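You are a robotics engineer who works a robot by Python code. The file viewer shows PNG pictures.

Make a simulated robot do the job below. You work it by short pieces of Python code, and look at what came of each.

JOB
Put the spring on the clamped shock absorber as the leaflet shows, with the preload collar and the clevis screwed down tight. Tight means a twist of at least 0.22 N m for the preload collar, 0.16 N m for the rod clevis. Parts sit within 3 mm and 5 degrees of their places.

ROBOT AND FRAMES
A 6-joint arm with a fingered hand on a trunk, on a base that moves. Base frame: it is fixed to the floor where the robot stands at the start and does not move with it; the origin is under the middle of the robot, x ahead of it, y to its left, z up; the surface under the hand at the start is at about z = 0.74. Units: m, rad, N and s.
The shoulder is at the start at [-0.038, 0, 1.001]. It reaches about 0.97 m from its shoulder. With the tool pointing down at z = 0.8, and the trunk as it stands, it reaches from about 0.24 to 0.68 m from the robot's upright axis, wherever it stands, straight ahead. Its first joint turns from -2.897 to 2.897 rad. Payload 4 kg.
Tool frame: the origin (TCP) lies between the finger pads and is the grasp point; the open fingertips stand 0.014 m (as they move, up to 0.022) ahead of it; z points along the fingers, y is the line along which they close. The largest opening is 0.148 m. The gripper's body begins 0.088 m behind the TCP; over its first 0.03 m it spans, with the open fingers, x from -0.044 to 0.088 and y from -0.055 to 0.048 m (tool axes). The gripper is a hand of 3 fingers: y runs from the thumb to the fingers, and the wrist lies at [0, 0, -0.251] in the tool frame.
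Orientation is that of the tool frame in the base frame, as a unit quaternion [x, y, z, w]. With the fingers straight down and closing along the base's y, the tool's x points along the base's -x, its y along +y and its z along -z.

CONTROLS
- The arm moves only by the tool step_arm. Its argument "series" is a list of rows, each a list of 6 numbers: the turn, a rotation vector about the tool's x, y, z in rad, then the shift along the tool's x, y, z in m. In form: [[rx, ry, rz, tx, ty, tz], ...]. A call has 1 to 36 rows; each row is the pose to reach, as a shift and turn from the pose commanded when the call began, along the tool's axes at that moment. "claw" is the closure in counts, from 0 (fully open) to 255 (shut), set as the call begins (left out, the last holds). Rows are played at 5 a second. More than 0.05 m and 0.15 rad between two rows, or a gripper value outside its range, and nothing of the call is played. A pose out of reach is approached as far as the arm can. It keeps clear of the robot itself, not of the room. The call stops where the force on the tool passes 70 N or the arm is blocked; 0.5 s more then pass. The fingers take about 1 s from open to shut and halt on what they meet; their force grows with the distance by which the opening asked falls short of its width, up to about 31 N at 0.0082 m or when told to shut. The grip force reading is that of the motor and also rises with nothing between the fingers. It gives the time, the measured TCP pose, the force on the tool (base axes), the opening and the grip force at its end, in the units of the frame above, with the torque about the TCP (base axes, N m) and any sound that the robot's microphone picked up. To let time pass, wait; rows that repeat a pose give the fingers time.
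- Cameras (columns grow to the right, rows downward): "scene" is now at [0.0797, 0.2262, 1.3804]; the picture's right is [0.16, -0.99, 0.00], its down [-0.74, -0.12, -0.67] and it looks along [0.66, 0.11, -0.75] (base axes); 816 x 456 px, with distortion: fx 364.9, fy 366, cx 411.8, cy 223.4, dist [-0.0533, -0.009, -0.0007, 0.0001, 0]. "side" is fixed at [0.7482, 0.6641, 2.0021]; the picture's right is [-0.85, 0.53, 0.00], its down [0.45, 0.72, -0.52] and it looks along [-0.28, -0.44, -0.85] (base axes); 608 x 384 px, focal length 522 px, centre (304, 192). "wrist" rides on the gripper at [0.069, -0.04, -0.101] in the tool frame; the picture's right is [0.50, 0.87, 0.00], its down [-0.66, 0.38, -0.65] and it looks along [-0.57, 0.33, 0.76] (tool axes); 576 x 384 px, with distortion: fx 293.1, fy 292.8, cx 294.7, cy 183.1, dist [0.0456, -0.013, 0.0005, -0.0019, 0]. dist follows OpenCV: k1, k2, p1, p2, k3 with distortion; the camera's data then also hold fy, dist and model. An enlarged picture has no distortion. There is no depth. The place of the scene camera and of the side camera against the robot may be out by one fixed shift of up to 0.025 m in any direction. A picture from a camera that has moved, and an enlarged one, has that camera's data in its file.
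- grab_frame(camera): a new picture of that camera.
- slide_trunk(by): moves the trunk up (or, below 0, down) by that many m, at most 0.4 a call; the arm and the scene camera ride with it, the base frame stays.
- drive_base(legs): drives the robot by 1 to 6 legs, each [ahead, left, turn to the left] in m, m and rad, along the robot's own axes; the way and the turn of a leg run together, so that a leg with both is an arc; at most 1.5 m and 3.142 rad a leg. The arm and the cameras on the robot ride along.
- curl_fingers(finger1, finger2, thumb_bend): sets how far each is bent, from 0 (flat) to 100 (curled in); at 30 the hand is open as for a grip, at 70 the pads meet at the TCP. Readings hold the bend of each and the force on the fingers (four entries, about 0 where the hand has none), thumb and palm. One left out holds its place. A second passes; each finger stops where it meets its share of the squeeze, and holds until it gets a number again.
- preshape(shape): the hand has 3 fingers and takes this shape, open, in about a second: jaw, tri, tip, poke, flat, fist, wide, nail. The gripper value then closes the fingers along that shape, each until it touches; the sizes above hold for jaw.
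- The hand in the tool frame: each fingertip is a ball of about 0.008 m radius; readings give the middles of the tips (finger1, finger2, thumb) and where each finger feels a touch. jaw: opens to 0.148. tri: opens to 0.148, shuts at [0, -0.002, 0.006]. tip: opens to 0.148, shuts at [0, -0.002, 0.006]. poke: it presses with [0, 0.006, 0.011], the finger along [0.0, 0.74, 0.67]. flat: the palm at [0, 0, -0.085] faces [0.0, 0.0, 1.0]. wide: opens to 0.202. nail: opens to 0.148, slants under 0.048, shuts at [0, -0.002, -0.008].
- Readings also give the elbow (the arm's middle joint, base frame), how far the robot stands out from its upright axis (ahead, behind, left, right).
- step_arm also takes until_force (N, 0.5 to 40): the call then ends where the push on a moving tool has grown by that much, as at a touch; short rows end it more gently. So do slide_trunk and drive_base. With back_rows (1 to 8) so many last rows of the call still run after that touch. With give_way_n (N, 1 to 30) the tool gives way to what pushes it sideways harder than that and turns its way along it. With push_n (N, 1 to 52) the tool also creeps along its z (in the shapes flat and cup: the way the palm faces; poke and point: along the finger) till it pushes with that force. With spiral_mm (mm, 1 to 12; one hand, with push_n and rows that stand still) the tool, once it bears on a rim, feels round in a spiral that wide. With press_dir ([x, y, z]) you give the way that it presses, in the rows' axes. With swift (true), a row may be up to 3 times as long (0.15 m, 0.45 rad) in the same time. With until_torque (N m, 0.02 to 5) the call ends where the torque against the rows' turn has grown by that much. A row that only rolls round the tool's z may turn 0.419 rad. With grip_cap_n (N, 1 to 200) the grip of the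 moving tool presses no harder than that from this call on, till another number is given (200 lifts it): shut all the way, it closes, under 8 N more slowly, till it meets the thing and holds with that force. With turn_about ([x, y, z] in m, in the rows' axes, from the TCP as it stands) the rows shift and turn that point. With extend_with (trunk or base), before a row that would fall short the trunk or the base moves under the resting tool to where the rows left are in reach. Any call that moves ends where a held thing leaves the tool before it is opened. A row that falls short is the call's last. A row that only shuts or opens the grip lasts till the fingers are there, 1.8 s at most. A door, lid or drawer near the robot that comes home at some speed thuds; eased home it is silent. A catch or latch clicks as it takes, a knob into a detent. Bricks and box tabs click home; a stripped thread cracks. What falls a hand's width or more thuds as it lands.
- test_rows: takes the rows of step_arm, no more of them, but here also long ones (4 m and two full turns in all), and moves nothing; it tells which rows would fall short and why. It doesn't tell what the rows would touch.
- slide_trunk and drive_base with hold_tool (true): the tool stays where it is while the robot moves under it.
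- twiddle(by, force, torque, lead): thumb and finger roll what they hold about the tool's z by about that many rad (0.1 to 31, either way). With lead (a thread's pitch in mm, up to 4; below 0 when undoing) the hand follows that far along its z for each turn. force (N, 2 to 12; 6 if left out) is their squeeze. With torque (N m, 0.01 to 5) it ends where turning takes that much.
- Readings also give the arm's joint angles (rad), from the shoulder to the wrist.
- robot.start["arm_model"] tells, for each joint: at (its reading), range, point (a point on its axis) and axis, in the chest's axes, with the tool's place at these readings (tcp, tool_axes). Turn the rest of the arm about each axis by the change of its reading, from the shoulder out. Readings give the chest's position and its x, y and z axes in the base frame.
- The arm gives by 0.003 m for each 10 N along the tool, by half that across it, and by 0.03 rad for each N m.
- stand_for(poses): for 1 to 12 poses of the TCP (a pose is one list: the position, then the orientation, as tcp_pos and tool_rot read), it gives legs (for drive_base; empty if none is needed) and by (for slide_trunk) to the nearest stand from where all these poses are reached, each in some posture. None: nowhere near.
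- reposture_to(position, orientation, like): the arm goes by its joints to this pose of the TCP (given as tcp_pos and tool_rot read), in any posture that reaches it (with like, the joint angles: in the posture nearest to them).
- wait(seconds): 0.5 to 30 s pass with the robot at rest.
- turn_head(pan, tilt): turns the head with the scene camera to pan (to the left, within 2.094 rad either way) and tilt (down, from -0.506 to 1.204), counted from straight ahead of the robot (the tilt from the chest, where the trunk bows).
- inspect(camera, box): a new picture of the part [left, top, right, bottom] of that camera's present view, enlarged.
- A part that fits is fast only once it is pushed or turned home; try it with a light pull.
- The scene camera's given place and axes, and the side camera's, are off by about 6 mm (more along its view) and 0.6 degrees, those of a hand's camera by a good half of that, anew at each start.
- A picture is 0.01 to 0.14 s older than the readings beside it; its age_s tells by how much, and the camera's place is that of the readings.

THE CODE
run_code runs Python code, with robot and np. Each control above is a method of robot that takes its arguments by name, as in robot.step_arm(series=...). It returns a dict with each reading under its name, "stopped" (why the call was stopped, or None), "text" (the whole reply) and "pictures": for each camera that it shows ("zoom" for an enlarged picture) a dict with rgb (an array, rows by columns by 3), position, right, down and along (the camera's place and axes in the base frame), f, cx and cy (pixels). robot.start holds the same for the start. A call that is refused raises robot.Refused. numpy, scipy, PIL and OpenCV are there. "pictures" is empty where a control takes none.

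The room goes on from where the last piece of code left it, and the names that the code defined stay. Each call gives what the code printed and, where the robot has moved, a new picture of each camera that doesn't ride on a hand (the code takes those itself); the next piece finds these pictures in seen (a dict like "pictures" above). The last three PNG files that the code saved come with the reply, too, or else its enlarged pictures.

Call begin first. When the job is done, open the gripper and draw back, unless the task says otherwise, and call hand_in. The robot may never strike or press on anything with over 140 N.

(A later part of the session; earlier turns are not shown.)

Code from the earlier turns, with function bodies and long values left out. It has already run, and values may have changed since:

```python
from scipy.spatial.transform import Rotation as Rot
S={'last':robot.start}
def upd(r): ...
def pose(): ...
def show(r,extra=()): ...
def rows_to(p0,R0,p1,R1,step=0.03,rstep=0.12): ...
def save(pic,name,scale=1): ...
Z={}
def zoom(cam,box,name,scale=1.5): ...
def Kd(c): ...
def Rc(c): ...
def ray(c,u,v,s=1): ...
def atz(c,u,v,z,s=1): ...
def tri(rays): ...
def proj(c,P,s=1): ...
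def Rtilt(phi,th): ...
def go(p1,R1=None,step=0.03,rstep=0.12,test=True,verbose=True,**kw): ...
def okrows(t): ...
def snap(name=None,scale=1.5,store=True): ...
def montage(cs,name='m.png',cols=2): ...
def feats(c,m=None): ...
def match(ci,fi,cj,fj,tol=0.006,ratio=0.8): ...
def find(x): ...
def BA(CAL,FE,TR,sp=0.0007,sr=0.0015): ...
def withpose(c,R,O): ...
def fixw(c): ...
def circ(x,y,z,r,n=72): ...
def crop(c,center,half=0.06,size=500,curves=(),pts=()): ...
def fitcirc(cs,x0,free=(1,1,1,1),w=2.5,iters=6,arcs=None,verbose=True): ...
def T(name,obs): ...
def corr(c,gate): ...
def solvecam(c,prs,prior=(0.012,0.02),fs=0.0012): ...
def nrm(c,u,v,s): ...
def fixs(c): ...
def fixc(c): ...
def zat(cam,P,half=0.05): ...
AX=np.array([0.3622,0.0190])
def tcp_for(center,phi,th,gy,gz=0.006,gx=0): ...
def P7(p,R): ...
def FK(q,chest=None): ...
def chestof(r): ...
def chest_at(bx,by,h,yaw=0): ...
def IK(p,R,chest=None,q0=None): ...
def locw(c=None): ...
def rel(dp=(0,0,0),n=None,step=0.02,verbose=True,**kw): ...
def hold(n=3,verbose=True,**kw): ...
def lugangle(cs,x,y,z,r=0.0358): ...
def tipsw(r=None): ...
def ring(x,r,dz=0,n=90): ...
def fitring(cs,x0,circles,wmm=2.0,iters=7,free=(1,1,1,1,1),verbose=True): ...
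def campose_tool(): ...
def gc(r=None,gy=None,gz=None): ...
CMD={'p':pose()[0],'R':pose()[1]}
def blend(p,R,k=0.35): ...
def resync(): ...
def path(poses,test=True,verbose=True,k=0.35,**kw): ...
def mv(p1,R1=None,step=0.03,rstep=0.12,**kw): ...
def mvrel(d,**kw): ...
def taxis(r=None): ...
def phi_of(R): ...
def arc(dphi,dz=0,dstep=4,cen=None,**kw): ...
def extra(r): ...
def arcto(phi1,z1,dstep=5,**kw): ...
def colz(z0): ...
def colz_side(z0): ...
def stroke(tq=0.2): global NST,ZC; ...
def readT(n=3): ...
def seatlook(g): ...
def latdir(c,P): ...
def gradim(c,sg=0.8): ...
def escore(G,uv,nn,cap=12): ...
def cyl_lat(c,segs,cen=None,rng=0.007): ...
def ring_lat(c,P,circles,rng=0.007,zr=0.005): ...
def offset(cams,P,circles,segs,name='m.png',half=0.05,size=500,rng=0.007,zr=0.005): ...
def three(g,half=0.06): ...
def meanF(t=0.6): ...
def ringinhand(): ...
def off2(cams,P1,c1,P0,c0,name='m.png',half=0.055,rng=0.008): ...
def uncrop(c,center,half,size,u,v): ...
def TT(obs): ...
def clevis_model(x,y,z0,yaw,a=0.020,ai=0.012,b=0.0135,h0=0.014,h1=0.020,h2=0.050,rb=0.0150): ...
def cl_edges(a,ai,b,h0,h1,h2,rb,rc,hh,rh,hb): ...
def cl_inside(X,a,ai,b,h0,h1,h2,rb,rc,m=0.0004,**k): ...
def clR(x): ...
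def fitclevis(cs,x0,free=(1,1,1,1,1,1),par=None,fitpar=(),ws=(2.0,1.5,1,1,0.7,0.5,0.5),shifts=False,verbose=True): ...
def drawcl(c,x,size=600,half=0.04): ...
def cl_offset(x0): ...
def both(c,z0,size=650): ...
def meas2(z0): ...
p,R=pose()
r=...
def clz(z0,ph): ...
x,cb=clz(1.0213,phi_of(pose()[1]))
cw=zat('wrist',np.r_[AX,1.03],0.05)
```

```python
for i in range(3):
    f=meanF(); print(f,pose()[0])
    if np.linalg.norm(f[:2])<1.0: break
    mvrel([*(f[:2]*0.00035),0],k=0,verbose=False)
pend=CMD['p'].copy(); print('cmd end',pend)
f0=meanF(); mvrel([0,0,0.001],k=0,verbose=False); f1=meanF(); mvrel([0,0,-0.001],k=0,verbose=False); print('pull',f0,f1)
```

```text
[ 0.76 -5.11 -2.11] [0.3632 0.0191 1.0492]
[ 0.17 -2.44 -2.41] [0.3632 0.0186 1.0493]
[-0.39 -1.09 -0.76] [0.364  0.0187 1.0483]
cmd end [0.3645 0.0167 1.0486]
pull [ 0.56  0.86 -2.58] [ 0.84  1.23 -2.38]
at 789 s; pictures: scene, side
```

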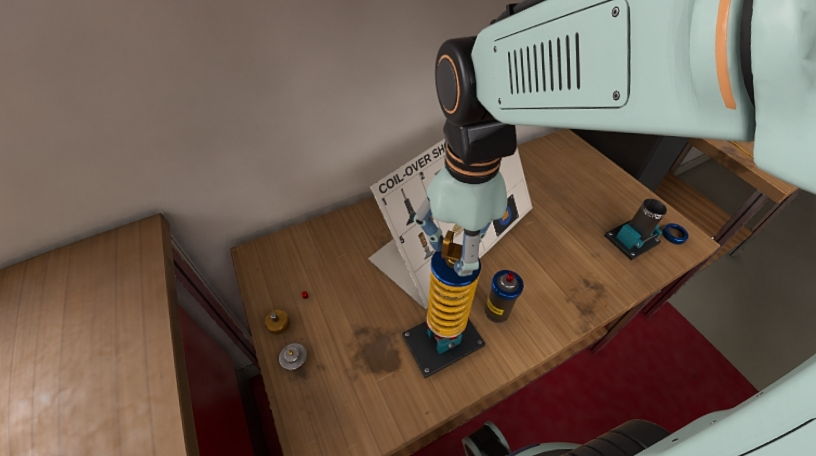

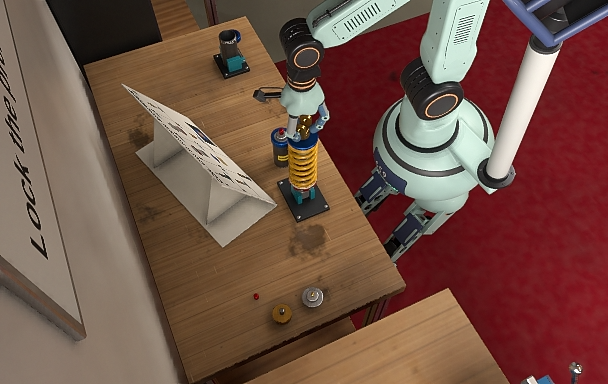

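```python
AXT=np.array([0.3624,0.0177]); ZK=1.0215; YK=34.5; NK=1; KLOG=[]
def rollto(ph1,z1,xy=None,dstep=20,**kw):
    xy=AXT if xy is None else xy
    p0=CMD['p'].copy(); ph0=S['ph']; n=max(1,int(np.ceil(abs(ph1-ph0)/dstep))); p1=np.r_[xy,z1]
    ps=[(p0+(p1-p0)*i/n,Rtilt(ph0+(ph1-ph0)*i/n,0)) for i in range(1,n+1)]
    rows=[]; R0=CMD['R']
    for i,(p,R) in enumerate(ps):
        ang=np.radians(-(ph1-ph0)*(i+1)/n)
        rows.append([0,0,float(ang)]+list(map(float,R0.inv().apply(p-p0))))
    t=robot.test_rows(series=rows)
    assert okrows(t),t['text']
    r=upd(robot.step_arm(series=rows,**kw))
    if r['stopped']:
        resync(); a=phi_of(CMD['R']); S['ph']=a+360*round(((ph0+ph1)/2-a)/360)
    else:
        CMD['p']=p1; CMD['R']=R0*Rot.from_rotvec(rows[-1][:3]); S['ph']=ph1
    return r
S['ph']=phi_of(CMD['R']); print(S['ph'],CMD['R'].apply([0,0,1]))
def kstroke(tq=0.10):
    global ZK,YK,NK
    r=hold(4,claw=140,verbose=False)
    r=rollto(YK,ZK+0.025)
    x,cb=clz(ZK,YK); KLOG.append(cb); ZK=x[2]; y1=np.degrees(x[5])+90
    if abs(y1-YK)>1.5: r=rollto(y1,ZK+0.025)
    YK=y1
    r=hold(6,claw=255,grip_cap_n=14,verbose=False); ft=r['fingertips']; ff=r['finger forces']; f0=r['ft_force']
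    r=rollto(YK-180,ZK+0.025-0.0007,dstep=9,until_torque=tq); NK+=1
    print(NK,'z %.5f yaw %.1f'%(ZK,YK),ft,ff,f0,'| end',round(S['ph'],1),'T',taxis(),r['ft_force'],r['finger forces'],extra(r))
    return r
r=kstroke()
if not r['stopped']: r=kstroke()
montage([crop(k,np.r_[AX,1.035],0.04,500) for k in KLOG[-2:]]+[crop(zat('wrist',np.r_[AX,1.03],0.05),np.r_[AX,1.035],0.04,500)],cols=3)
```

```text
-147.99801496837475 [-0.0008  0.0027 -1.    ]
2 z 1.02187 yaw 33.3 [[0.0181, 0.0102, 0.0057], [-0.0194, 0.0109, 0.0054], [-0.0004, -0.0251, 0.0045]] [8.4, 10.5, 0.1, 0.0, 10.8, 0.0] [-0.5, -2.3, 0.3] | end -146.7 T 0.02 [4.6, 1.0, 0.7] [12.0, 10.9, 0.0, 0.0, 9.6, 0.0] {}
3 z 1.02151 yaw 33.9 [[0.0179, 0.0096, 0.0049], [-0.02, 0.0114, 0.0048], [-0.0001, -0.025, 0.0051]] [10.7, 10.0, 0.0, 0.0, 10.7, 0.0] [-2.3, 0.6, -0.5] | end -146.1 T 0.032 [5.3, -3.1, -0.2] [14.7, 11.2, 0.0, 0.1, 9.3, 0.1] {}
at 813 s; pictures: scene, side, m.png
```

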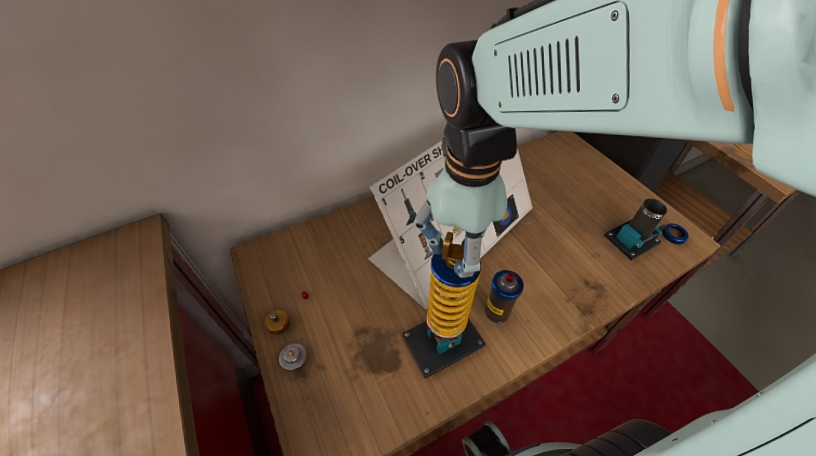

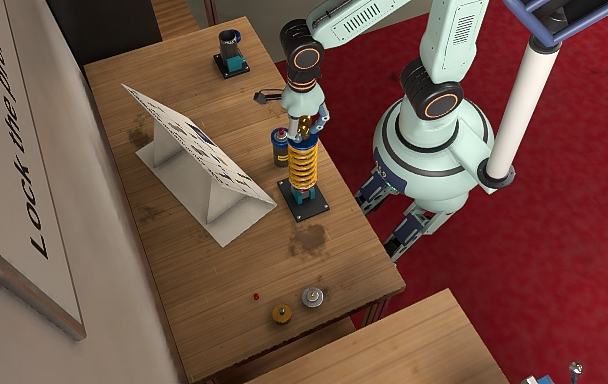

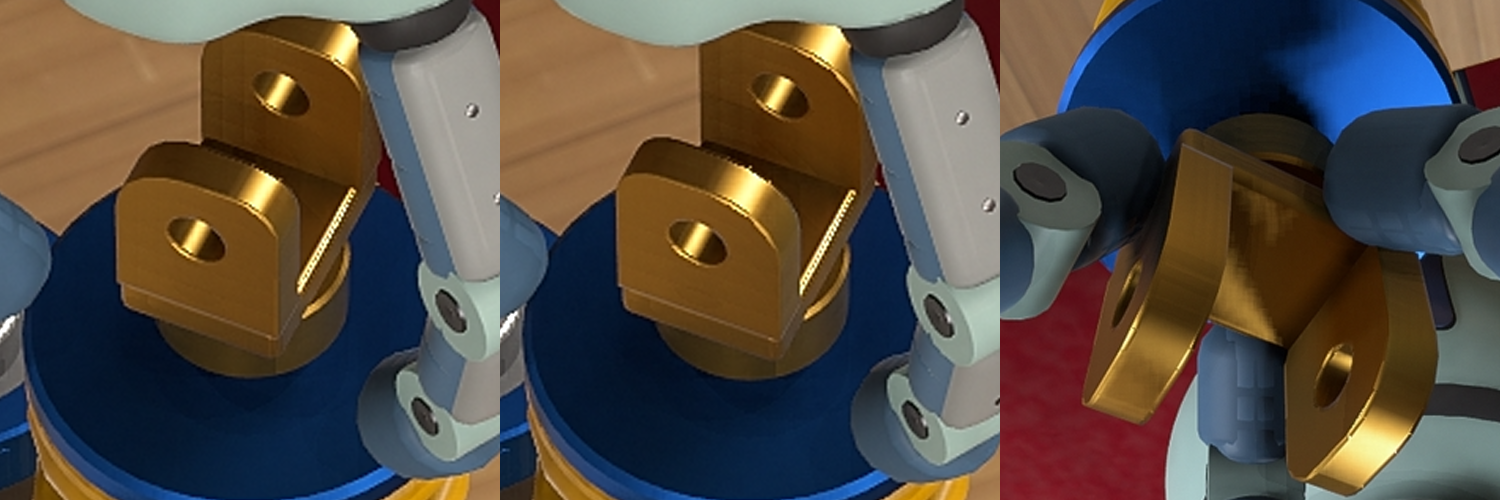

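```python
AXT=AXT+np.array([0.0007,-0.0003])
for i in range(5):
    r=kstroke()
    if r['stopped'] or taxis()>0.09: break
montage([crop(k,np.r_[AX,1.035],0.04,450) for k in KLOG[-3:]],cols=3)
```

```text
4 z 1.02072 yaw 34.0 [[0.0188, 0.0102, 0.0048], [-0.0184, 0.01, 0.0045], [-0.0006, -0.026, 0.0045]] [10.7, 10.5, 0.0, 0.0, 10.5, 0.0] [-1.5, -0.6, 0.2] | end -146.0 T -0.009 [1.3, 1.0, 0.8] [13.2, 13.1, 0.0, 0.1, 8.3, 0.0] {}
5 z 1.02027 yaw 34.8 [[0.02, 0.0109, 0.0051], [-0.0192, 0.0095, 0.0047], [0.0004, -0.0267, 0.0047]] [9.3, 9.9, 0.0, 0.1, 11.4, 0.0] [-2.3, -1.5, 0.2] | end -145.2 T 0.031 [-0.9, 1.2, -0.2] [8.4, 9.5, 0.1, 0.1, 5.2, 0.1] {}
6 z 1.01928 yaw 35.9 [[0.0193, 0.0109, 0.0048], [-0.0196, 0.0109, 0.0055], [0.0004, -0.026, 0.0049]] [8.1, 6.8, 0.0, 0.0, 7.2, 0.0] [-1.0, 0.5, -0.6] | end -144.1 T 0.047 [3.1, -1.8, -0.2] [13.3, 10.7, 0.0, 0.0, 8.0, 0.0] {}
7 z 1.01902 yaw 36.8 [[0.0187, 0.0096, 0.005], [-0.0191, 0.0106, 0.004], [-0.0004, -0.0248, 0.0051]] [10.2, 9.2, 0.0, 0.1, 11.6, 0.0] [-3.1, -0.9, -0.2] | end -143.2 T 0.029 [3.4, 1.7, 0.9] [12.0, 10.2, 0.0, 0.0, 10.7, 0.0] {}
8 z 1.01813 yaw 38.1 [[0.0203, 0.0105, 0.0045], [-0.0193, 0.0103, 0.0069], [0.0004, -0.0264, 0.0055]] [7.2, 8.0, 0.0, 0.1, 7.1, 0.1] [0.5, -0.9, -0.2] | end -141.9 T 0.049 [1.6, 1.5, 1.2] [11.3, 11.4, 0.0, 0.0, 8.2, 0.0] {}
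at 871 s; pictures: scene, side, m.png
```

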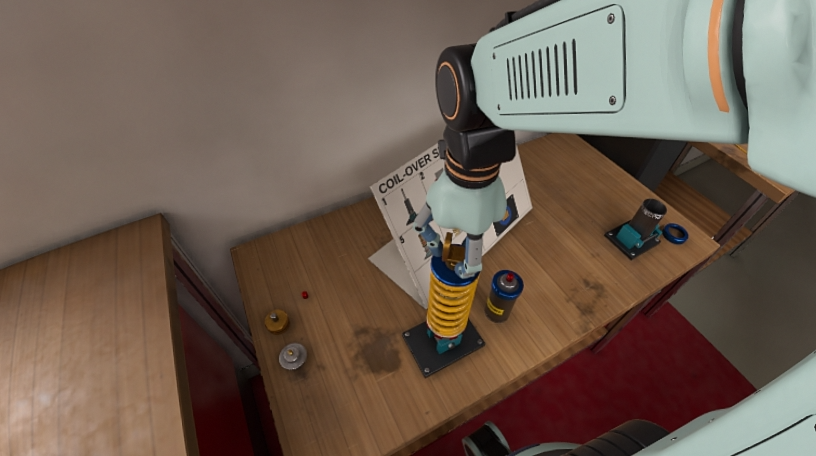

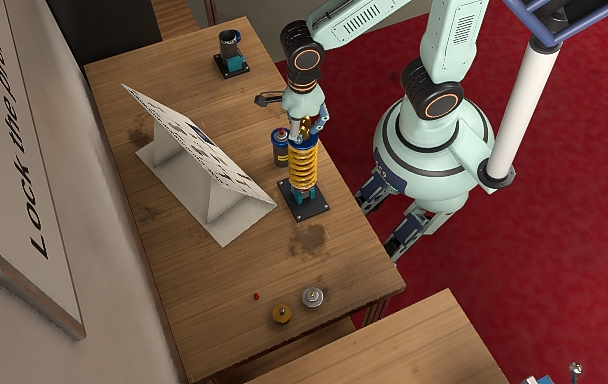

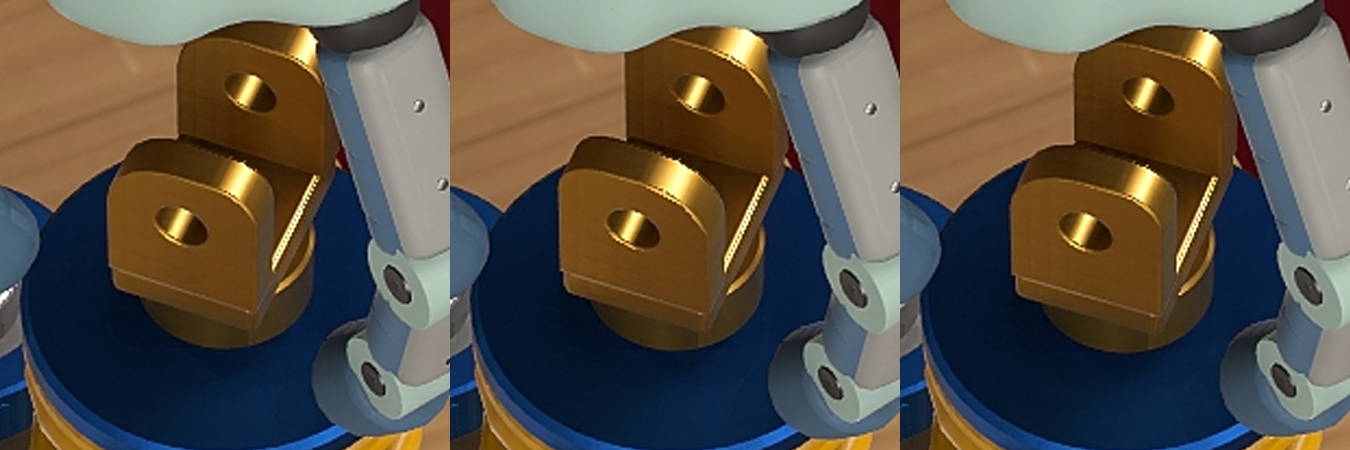

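```python
for i in range(6):
    r=kstroke(0.09)
    if r['stopped'] or taxis()>0.09: break
print(r['text'][-300:])
montage([crop(k,np.r_[AX,1.03],0.04,450) for k in KLOG[-1:]+[zat('side',np.r_[AX,1.03],0.05),zat('wrist',np.r_[AX,1.03],0.05)]],cols=3)
```

```text
9 z 1.01768 yaw 39.7 [[0.0184, 0.0098, 0.0065], [-0.0191, 0.0098, 0.0065], [-0.0001, -0.0259, 0.0065]] [10.4, 11.5, 0.1, 0.0, 12.9, 0.0] [-2.1, -2.0, 0.1] | end -140.3 T 0.052 [3.5, 1.9, -0.8] [13.6, 13.4, 0.0, 0.1, 11.2, 0.1] {}
10 z 1.01682 yaw 40.7 [[0.0201, 0.0098, 0.0054], [-0.0184, 0.0098, 0.0056], [-0.0005, -0.0252, 0.006]] [10.9, 11.7, 0.0, 0.1, 11.8, 0.0] [-1.9, -1.8, -0.4] | end -134.7 T 0.025 [-0.4, 2.5, -0.1] [12.8, 14.1, 0.0, 0.1, 9.3, 0.0] {'stopped in row 20': 'the torque grew by the amount asked; the commanded pose is now the measured one'}
nds out: [0.388, 0.304, 0.359, 0.26]
chest position: [0.0159, 0.0905, 1.0726]
chest axes: [[0.9853, -0.0027, -0.1707], [0.0027, 1.0, -0.0004], [0.1707, -0.0001, 0.9853]]
head pan, tilt: [-0.602, 0.852]
stopped in row 20: the torque grew by the amount asked; the commanded pose is now the measured one
at 894 s; pictures: scene, side, m.png
```

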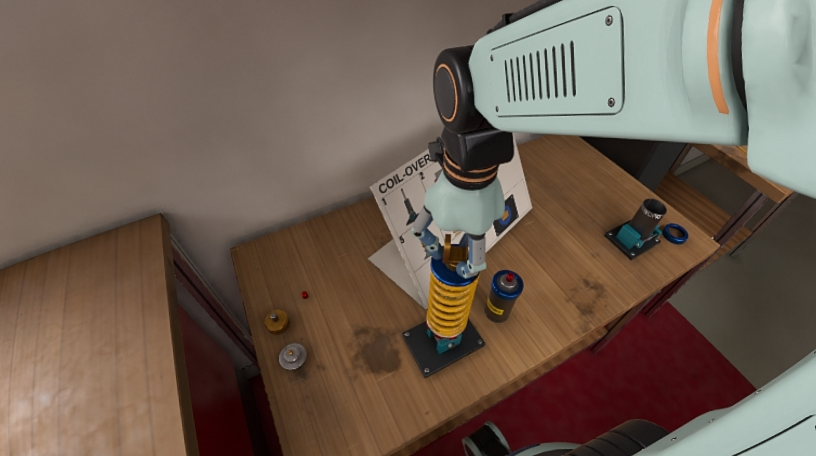

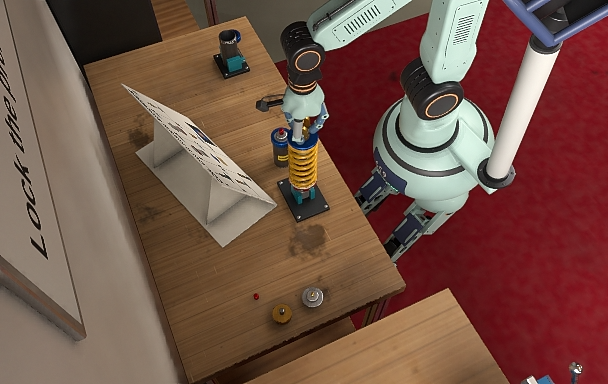

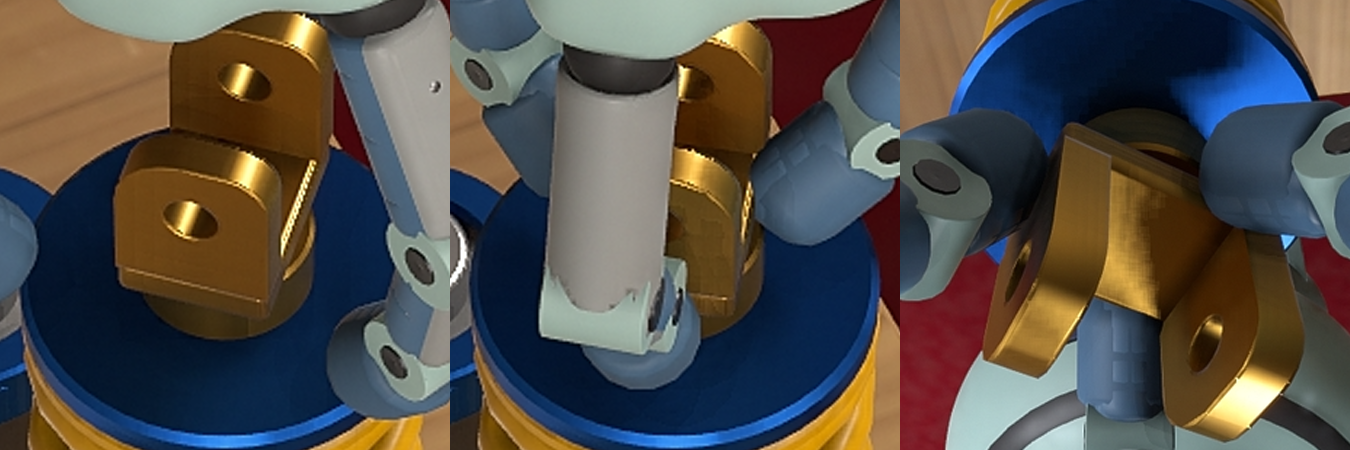

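```python
hold(3,claw=255,grip_cap_n=22,verbose=False)
f=meanF(); print(f,readT()[:2])
xy=CMD['p'][:2]+np.clip(f[:2]*0.0002,-0.0007,0.0007); zk=CMD['p'][2]
TL=[]
for i in range(14):
    r=rollto(S['ph']-2,zk,xy=xy,dstep=1); ex=extra(r)
    T_,ts,r=readT(); x,cb=clz(1.0162,S['ph']+2); TL.append((S['ph'],np.degrees(x[5])+90,T_))
    print('cmd',round(S['ph'],1),'clevis yaw %.1f z %.4f'%(np.degrees(x[5])+90,x[2]),'T',T_,np.array(ts),r['mean force'],r['finger forces'],ex)
    if T_>0.245: break
```

```text
[0.62 3.06 0.11] (np.float64(0.112), [np.float64(0.115), np.float64(0.117), np.float64(0.105)])
cmd -136.7 clevis yaw -131.9 z 1.0163 T 0.208 [0.235 0.184 0.204] [1.14, 2.74, 0.49] [23.2, 21.3, 0.0, 0.0, 12.9, 0.0] {}
cmd -138.7 clevis yaw -134.1 z 1.0163 T 0.21 [0.203 0.213 0.214] [1.47, 2.78, 0.01] [23.2, 21.3, 0.0, 0.1, 13.1, 0.0] {}
cmd -140.7 clevis yaw -135.9 z 1.0164 T 0.238 [0.215 0.255 0.245] [1.77, 2.56, -0.26] [23.4, 21.2, 0.0, 0.0, 12.8, 0.0] {}
cmd -142.7 clevis yaw -137.7 z 1.0162 T 0.256 [0.256 0.266 0.245] [1.78, 2.54, 0.05] [23.5, 21.2, 0.0, 0.1, 12.6, 0.1] {}
at 905 s; pictures: scene, side, 1302_zoom.png, 1308_zoom.png, 1314_zoom.png
```

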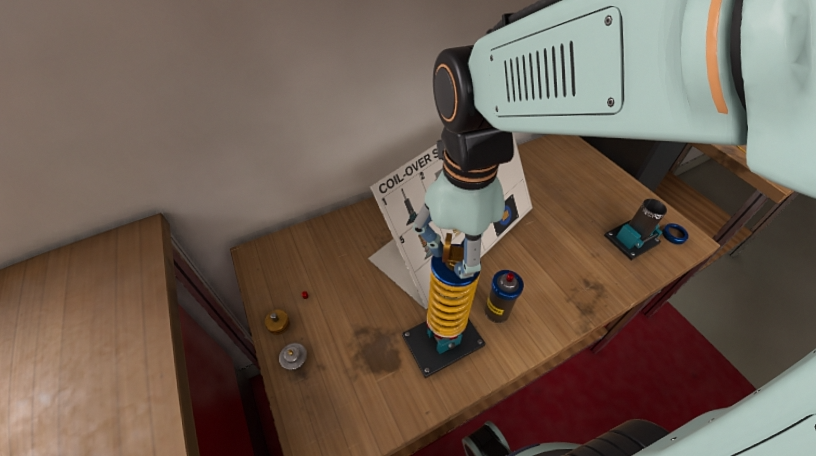

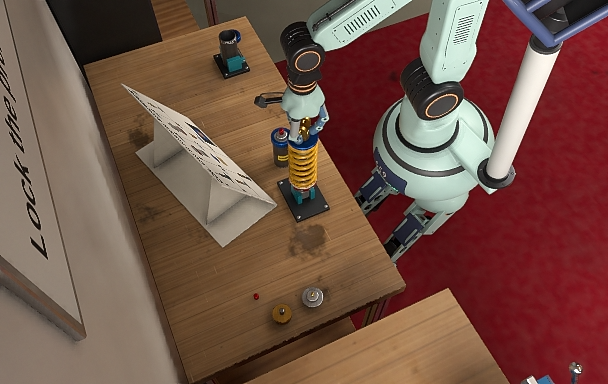

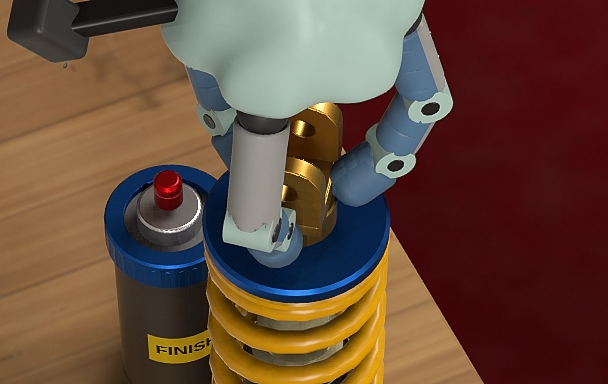

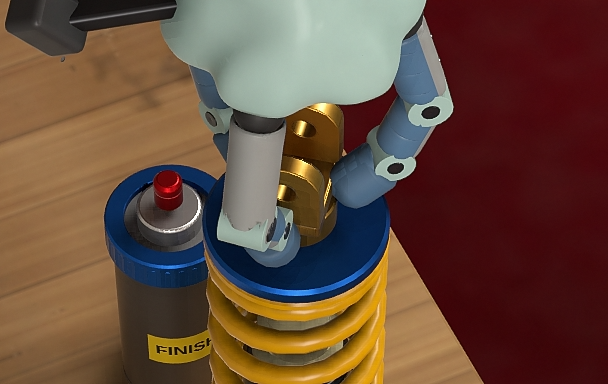

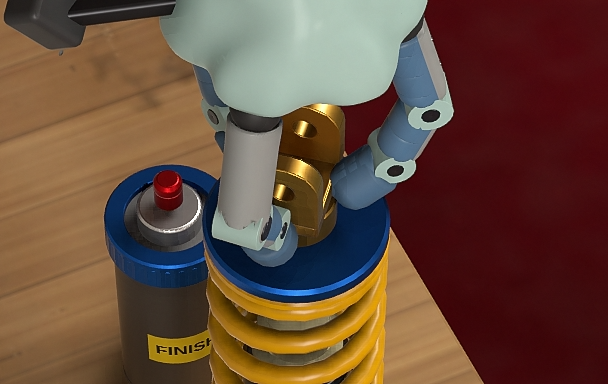

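```python
ZK=1.0162; UND=0; ylast=-137.7
r=rollto(S['ph']+12,CMD['p'][2],xy=CMD['p'][:2],dstep=2); print(readT()[:2],r['finger forces'],extra(r))
hold(2,claw=255,grip_cap_n=14,verbose=False)
r=rollto(40,ZK+0.025+0.0006,dstep=9,until_torque=0.35); print(S['ph'],taxis(),r['ft_force'],extra(r))
def reopen(yguess):
    global ZK,YK
    hold(4,claw=140,verbose=False)
    x,cb=clz(ZK+0.0006,yguess); KLOG.append(cb); ZK=x[2]; YK=np.degrees(x[5])+90
def ustroke():
    global NK
    rollto(YK-180,ZK+0.025)
    r=hold(6,claw=255,grip_cap_n=14,verbose=False); f0=r['ft_force']
    r=rollto(YK,ZK+0.025+0.0006,dstep=9,until_torque=0.2); NK+=1
    s='end %.1f T %.3f F0 %s F %s %s'%(S['ph'],taxis(),f0,r['ft_force'],extra(r))
    reopen(S['ph']); print(NK,s,'z %.5f yaw %.1f'%(ZK,YK)); return r
NK=1; reopen(40); print(ZK,YK)
for i in range(7):
    r=ustroke()
    if r['stopped']: break
montage([crop(k,np.r_[AX,1.035],0.04,450) for k in KLOG[-3:]],cols=3)
```

```text
(np.float64(-0.173), [np.float64(-0.137), np.float64(-0.207), np.float64(-0.176)]) [20.1, 25.8, 0.0, 0.0, 12.3, 0.0] {}
40 -0.035 [-1.9, -2.1, -0.2] {}
1.016776903224725 37.81929221935252
2 end 37.8 T -0.043 F0 [0.5, 1.9, -0.2] F [-3.3, 2.6, 0.5] {} z 1.01771 yaw 37.3
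3 end 37.3 T -0.036 F0 [-0.1, 1.2, -0.1] F [-5.8, 3.6, -0.4] {} z 1.01806 yaw 36.8
4 end 36.8 T 0.005 F0 [1.3, 0.9, 0.5] F [-5.3, 3.5, -0.2] {} z 1.01897 yaw 36.2
5 end 36.2 T -0.019 F0 [0.1, 1.6, 0.4] F [-3.9, 6.6, -0.3] {} z 1.01925 yaw 35.8
6 end 35.8 T 0.013 F0 [1.2, 1.0, -0.7] F [-4.6, 3.4, 0.3] {} z 1.02020 yaw 36.5
7 end 36.5 T -0.020 F0 [2.1, 1.5, -0.4] F [-5.9, 5.2, 0.8] {} z 1.02053 yaw 36.2
8 end 36.2 T -0.052 F0 [0.1, 0.7, -0.9] F [-4.2, 3.3, -0.2] {} z 1.02152 yaw 37.4
at 999 s; pictures: scene, side, m.png
```

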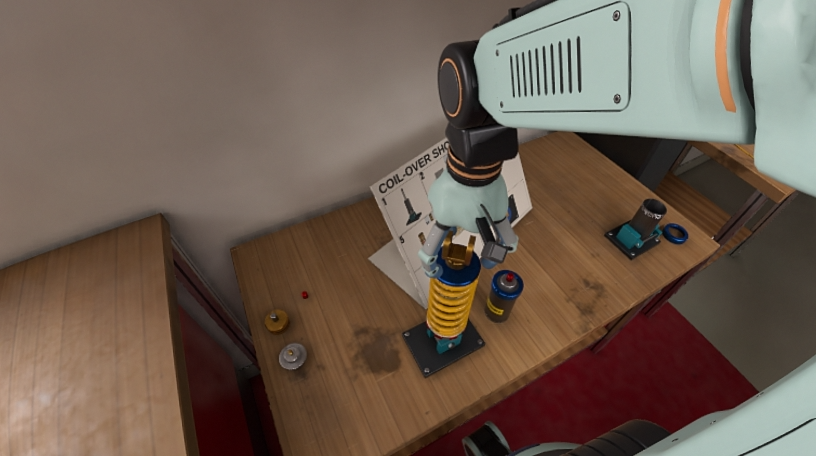

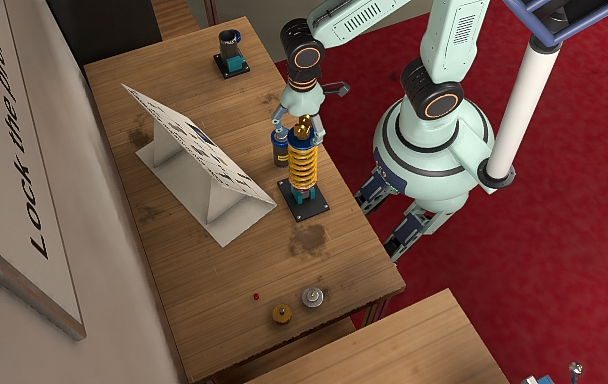

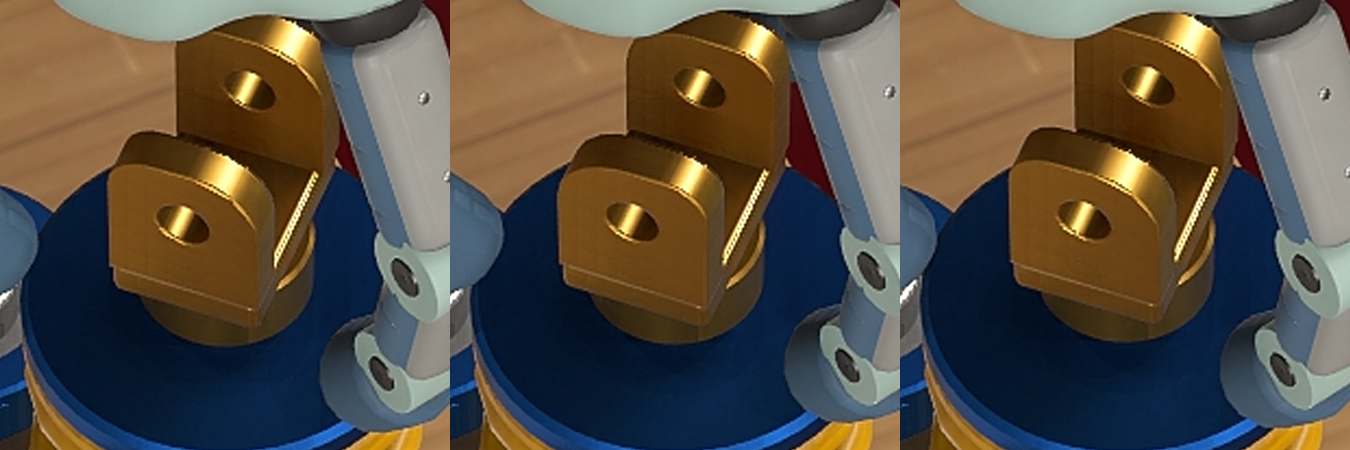

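```python
AXT=AXT+np.array([-0.0005,0.0006])
r=ustroke()
rollto(YK-180,ZK+0.0245)
r=hold(6,claw=255,grip_cap_n=12,verbose=False); print(r['ft_force'],r['fingertips'],r['finger forces'])
r=rollto(20,ZK+0.0245+0.0006,dstep=9,until_torque=0.2); 
for i in range(2):
    f=meanF(); print(f)
    if np.linalg.norm(f[:2])>1: rollto(S['ph'],CMD['p'][2],xy=CMD['p'][:2]+f[:2]*0.0003)
r=rollto(76,CMD['p'][2]+0.0008,xy=CMD['p'][:2],dstep=5,until_torque=0.2); print(meanF(),r['finger forces'],r['tcp_pos'],extra(r))
x,cb=clz(ZK+0.001,76); print(x[2],np.degrees(x[5])+90)
r=mvrel([0,0,0.006],step=0.0006,until_force=4,k=0); print(meanF(),r['finger forces'],r['fingertips'])
p,R=pose(); x,cb=clz(p[2]-0.025,76); print(x[2],np.degrees(x[5])+90)
montage([drawcl(cb,x),drawcl(zat('wrist',np.r_[AX,1.03],0.05),x)])
```

```text
9 end 37.4 T -0.044 F0 [0.7, 0.6, -0.5] F [-5.4, 2.6, 0.0] {} z 1.02179 yaw 36.9
[-0.1, 0.5, 0.5] [[0.019, 0.0103, 0.005], [-0.0197, 0.0109, 0.0057], [-0.0002, -0.0254, 0.0052]] [5.8, 6.7, 0.0, 0.0, 5.6, 0.1]
[-1.    3.73  0.2 ]
[-1.52  2.18  0.45]
[-0.43 -1.22 -0.87] [10.7, 10.3, 0.1, 0.0, 5.9, 0.0] [0.3616, 0.0191, 1.048] {}
1.0233245681309708 73.59741339116887
t 1027.8 stop: None | p [0.3613, 0.0178, 1.0517] q [0.128, 0.992, 0.001, 0.0] F [0.4, -0.3, -1.1] T [0.02, 0.03, -0.02] w 0.034 gf 8.7
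[-0.35  0.11 -0.77] [8.9, 8.9, 0.0, 0.0, 3.1, 0.1] [[0.0176, 0.0118, 0.0052], [-0.0199, 0.0111, 0.0058], [0.0001, -0.0247, 0.0048]]
1.027813018578507 74.1757362915033
at 1028 s; pictures: scene, side, m.png
```

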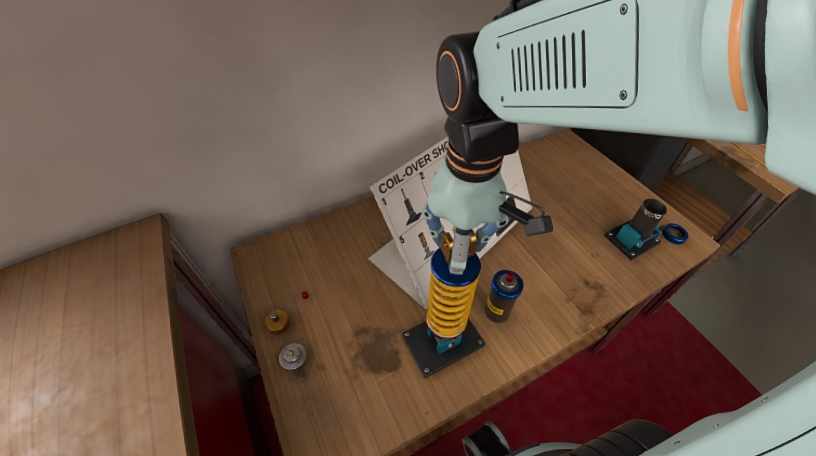

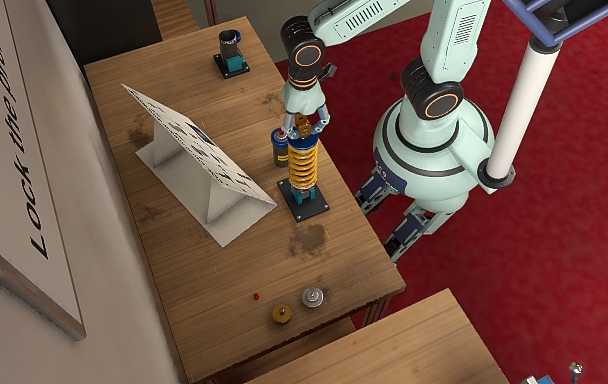

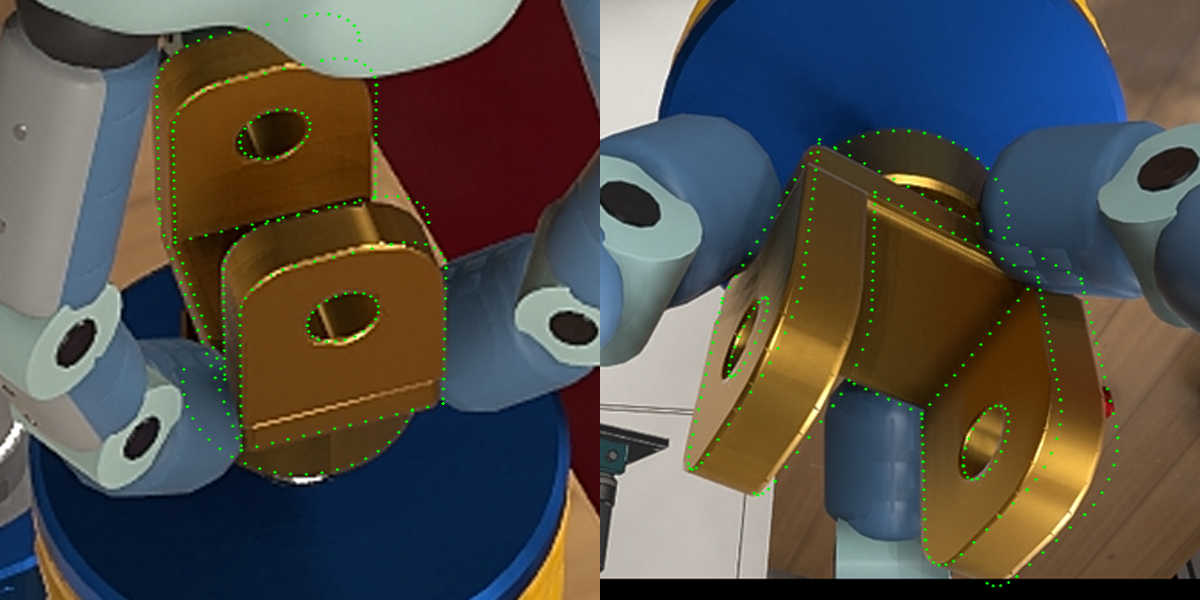

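```python
hold(2,claw=255,grip_cap_n=14,verbose=False)
p,R=pose(); z0=p[2]-0.0255
o=meas2(z0)
cb=zat('side',np.r_[AX,1.03],0.05); cw=zat('wrist',np.r_[AX,1.03],0.05)
fitclevis([cb],[*AX,z0,0,0,np.radians(75-90)],free=(1,1,0,1,1,1)); fitclevis([cw],[*AX,z0,0,0,np.radians(75-90)]);
# plate heading from the side camera
cp=zat('side',[0.362,0.02,0.755],0.09); save(cp,'a.png',2); Z['p']=cp
```

```text
clevis [0.3641 0.0193 1.0262] tilt [0. 0.] yaw+90 76.0 n 134 med 0.223 
ring [0.3587 0.0169 1.0148] tilt deg [0. 0.] n 47 med mm 0.085
   rel lat -0.0009 along 0.0058 [ 0.27 -0.96]
clevis [0.3618 0.0182 1.0262] tilt [0. 0.] yaw+90 75.1 n 206 med 0.112 
ring [0.3623 0.0188 1.0148] tilt deg [0. 0.] n 47 med mm 0.091
   rel lat 0.0001 along 0.0009 [-0.85  0.53]
offset [0.0005 0.0011]
clevis [0.3621 0.0187 1.0262] tilt [ 0.6 -0.4] yaw+90 75.1 n 204 med 0.123 
clevis [0.3618 0.019  1.028 ] tilt [0.3 0.9] yaw+90 75.4 n 157 med 0.096
at 1029 s; pictures: scene, side, m.png, a.png
```

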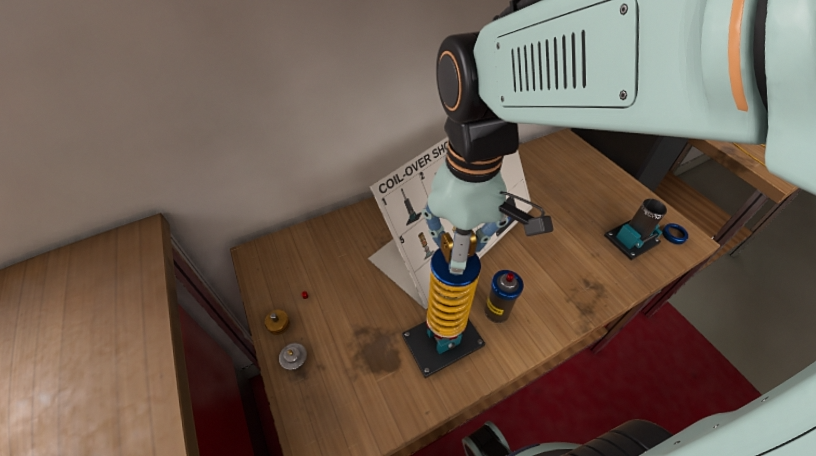

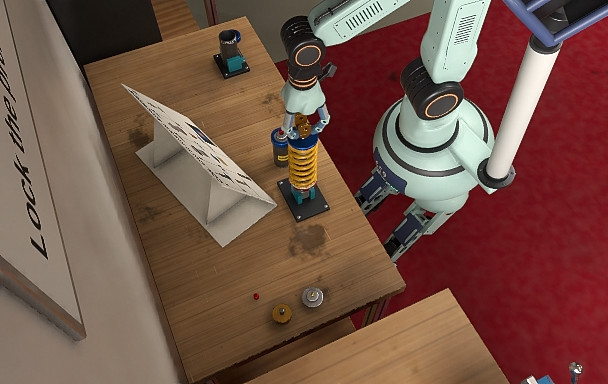

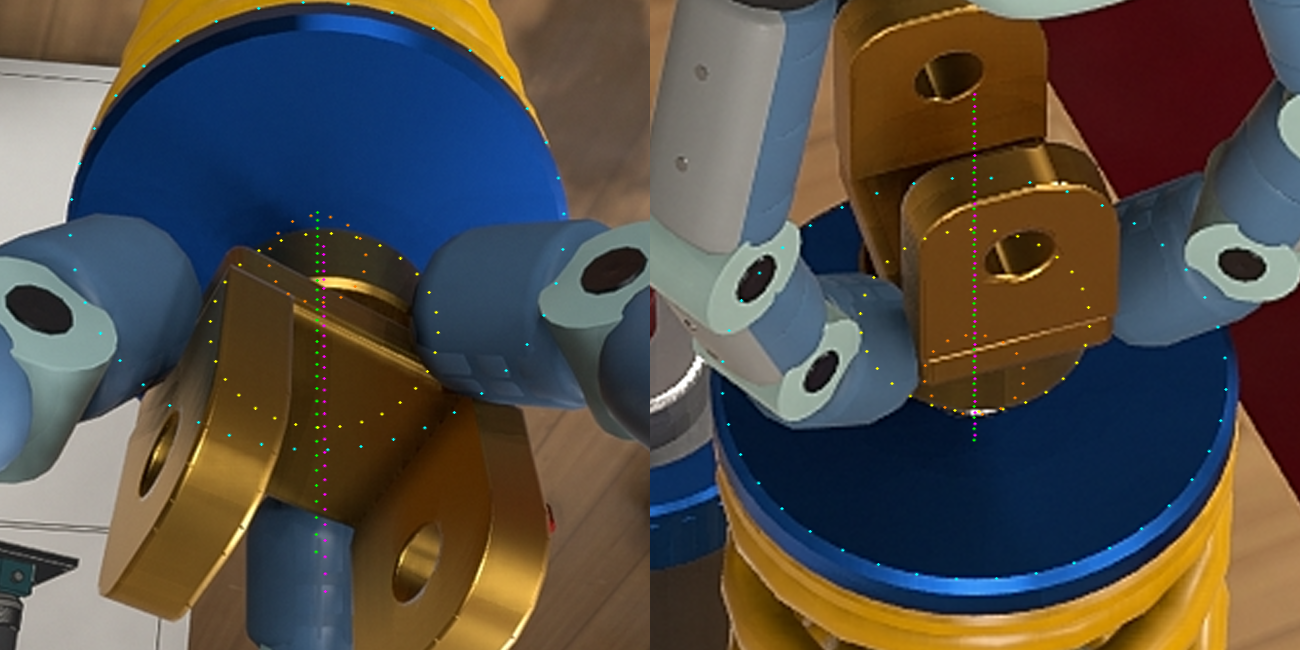

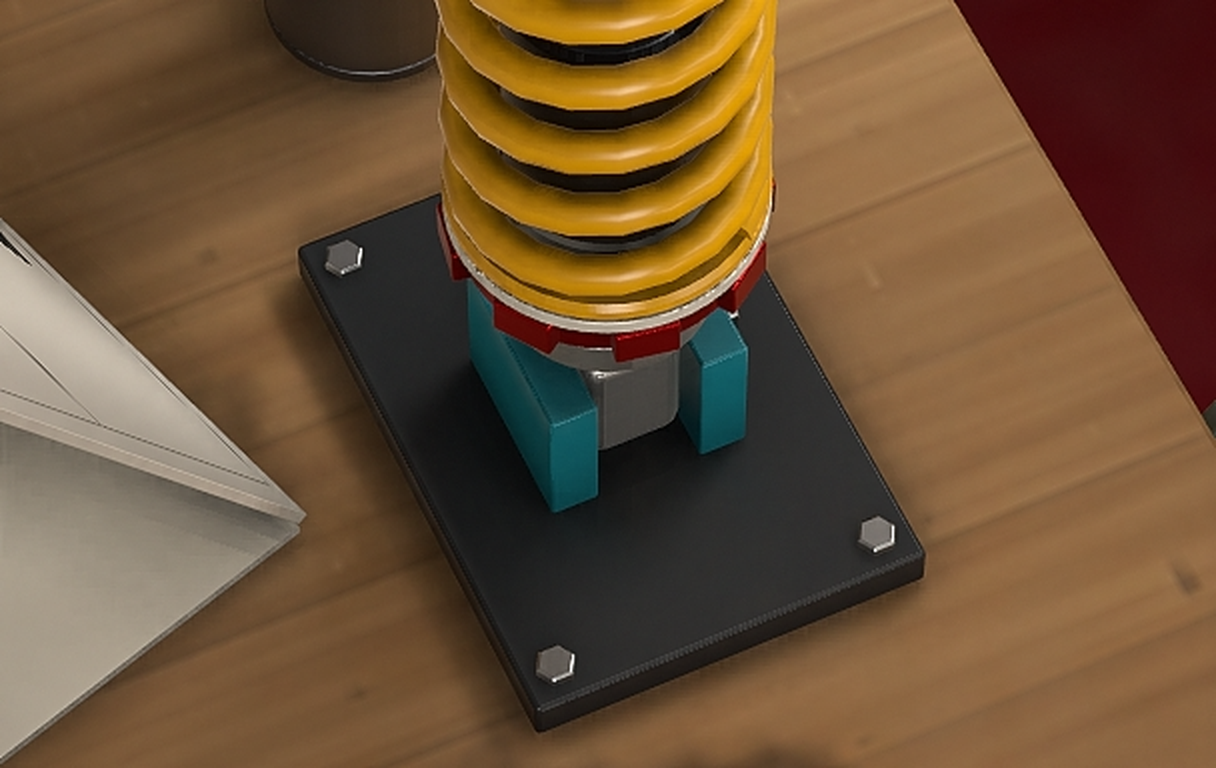

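```python
a_,b_=atz(cp,344,256,0.754,2),atz(cp,555,663,0.754,2); YP=np.degrees(np.arctan2(*(b_-a_)[[1,0]])); print('plate heading',YP)
S['ph']=phi_of(CMD['R'])
rollto(S['ph']+(YP-6.5-75.2),CMD['p'][2],xy=CMD['p'][:2]+[-0.0001,-0.0003],dstep=2)
r=mvrel([0,0,-0.009],step=0.0005,until_force=2.2,k=0); f=meanF(); print(f,r['finger forces'],extra(r))
p,R=pose(); x,cb=clz(p[2]-0.0255,76); print(x[2],np.degrees(x[5])+90)
cb=zat('side',np.r_[AX,1.03],0.05); x=fitclevis([cb],[*AX,x[2],0,0,x[5]],free=(1,1,0,1,1,1))[0]
montage([drawcl(cb,x)],cols=1)
```

```text
plate heading 82.61992343293649
t 1032.6 stop: stopped in row 11: the force on the tool changed by as much as was asked; the commanded pose now lies on the row's line, as far along as the tool got | p [0.3615, 0.0182, 1.0487] q [0.116, 0.993, 0.001, 0.0] F [-0.8, -1.8, -0.1] T [-0.03, 0.05, 0.04] w 0.0349 gf 9.6
[-1.09 -1.21 -0.78] [10.8, 10.0, 0.0, 0.1, 3.9, 0.0] {'stopped in row 11': "the force on the tool changed by as much as was asked; the commanded pose now lies on the row's line, as far along as the tool got"}
1.0239053867238428 75.76317755991305
clevis [0.3626 0.0191 1.0239] tilt [ 0.3 -0.2] yaw+90 76.2 n 196 med 0.11
at 1033 s; pictures: scene, side, m.png
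```

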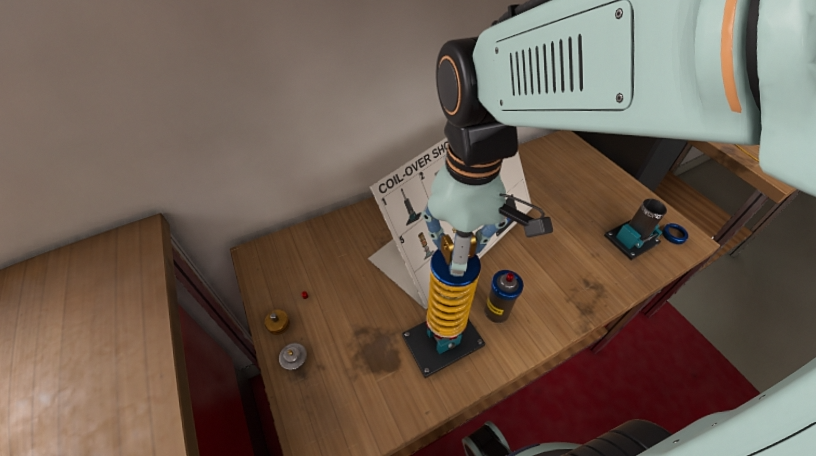

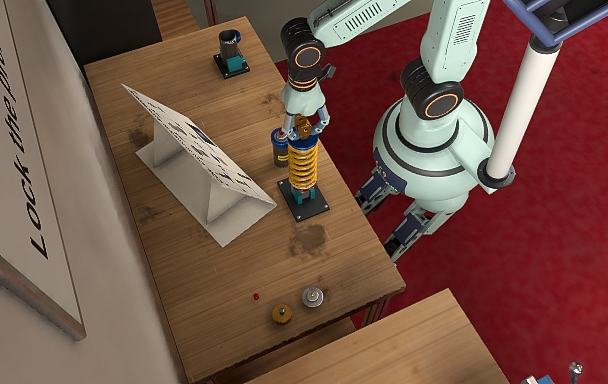

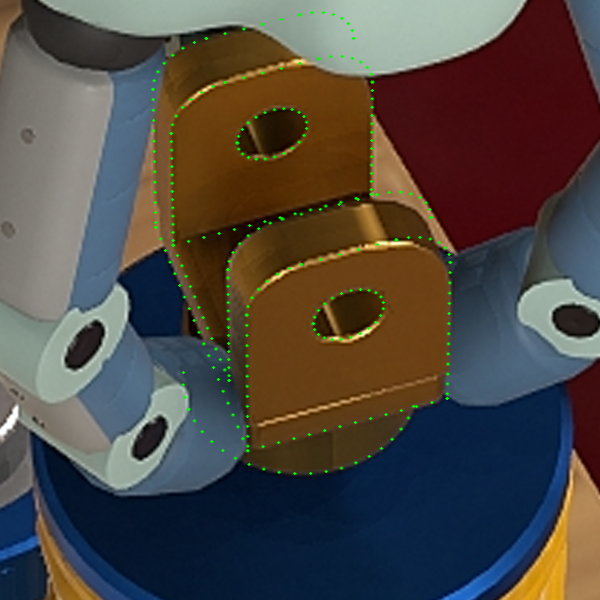

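```python
mvrel([-0.0004,-0.0004,0],k=0,verbose=False)
for i in range(3):
    r=mvrel([0,0,-0.004],step=0.0004,until_force=2.5,k=0); f=meanF()
    p,R=pose(); x,cb=clz(p[2]-0.0255,76); print(f,x[2],np.degrees(x[5])+90)
    if x[2]<1.0228: break
    mvrel([*(f[:2]*0.0003),0],k=0,verbose=False)
```

```text
t 1036.6 stop: None | p [0.3607, 0.0174, 1.0463] q [0.116, 0.993, 0.002, 0.001] F [0.1, 0.1, 1.9] T [0.02, 0.0, -0.01] w 0.0347 gf 12.5
[-0.37 -0.45  1.52] 1.0230712542670415 76.12394438409983
t 1039.1 stop: stopped in row 3: the force on the tool changed by as much as was asked; the commanded pose now lies on the row's line, as far along as the tool got | p [0.3612, 0.0173, 1.0468] q [0.116, 0.993, 0.002, 0.0] F [0.5, -0.4, 1.0] T [0.0, -0.03, -0.04] w 0.035 gf 14.3
[ 0.18 -0.01  1.46] 1.022825892272479 76.20442395602458
t 1041.3 stop: stopped in row 3: the force on the tool changed by as much as was asked; the commanded pose now lies on the row's line, as far along as the tool got | p [0.3608, 0.0176, 1.047] q [0.116, 0.993, 0.001, 0.001] F [0.2, -1.0, 0.5] T [0.0, -0.03, -0.01] w 0.0342 gf 11.8
[ 0.27 -1.77  0.24] 1.0230058413490566 76.16876422185335
at 1043 s; pictures: scene, side, 1431_zoom.png, 1437_zoom.png, 1443_zoom.png
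```

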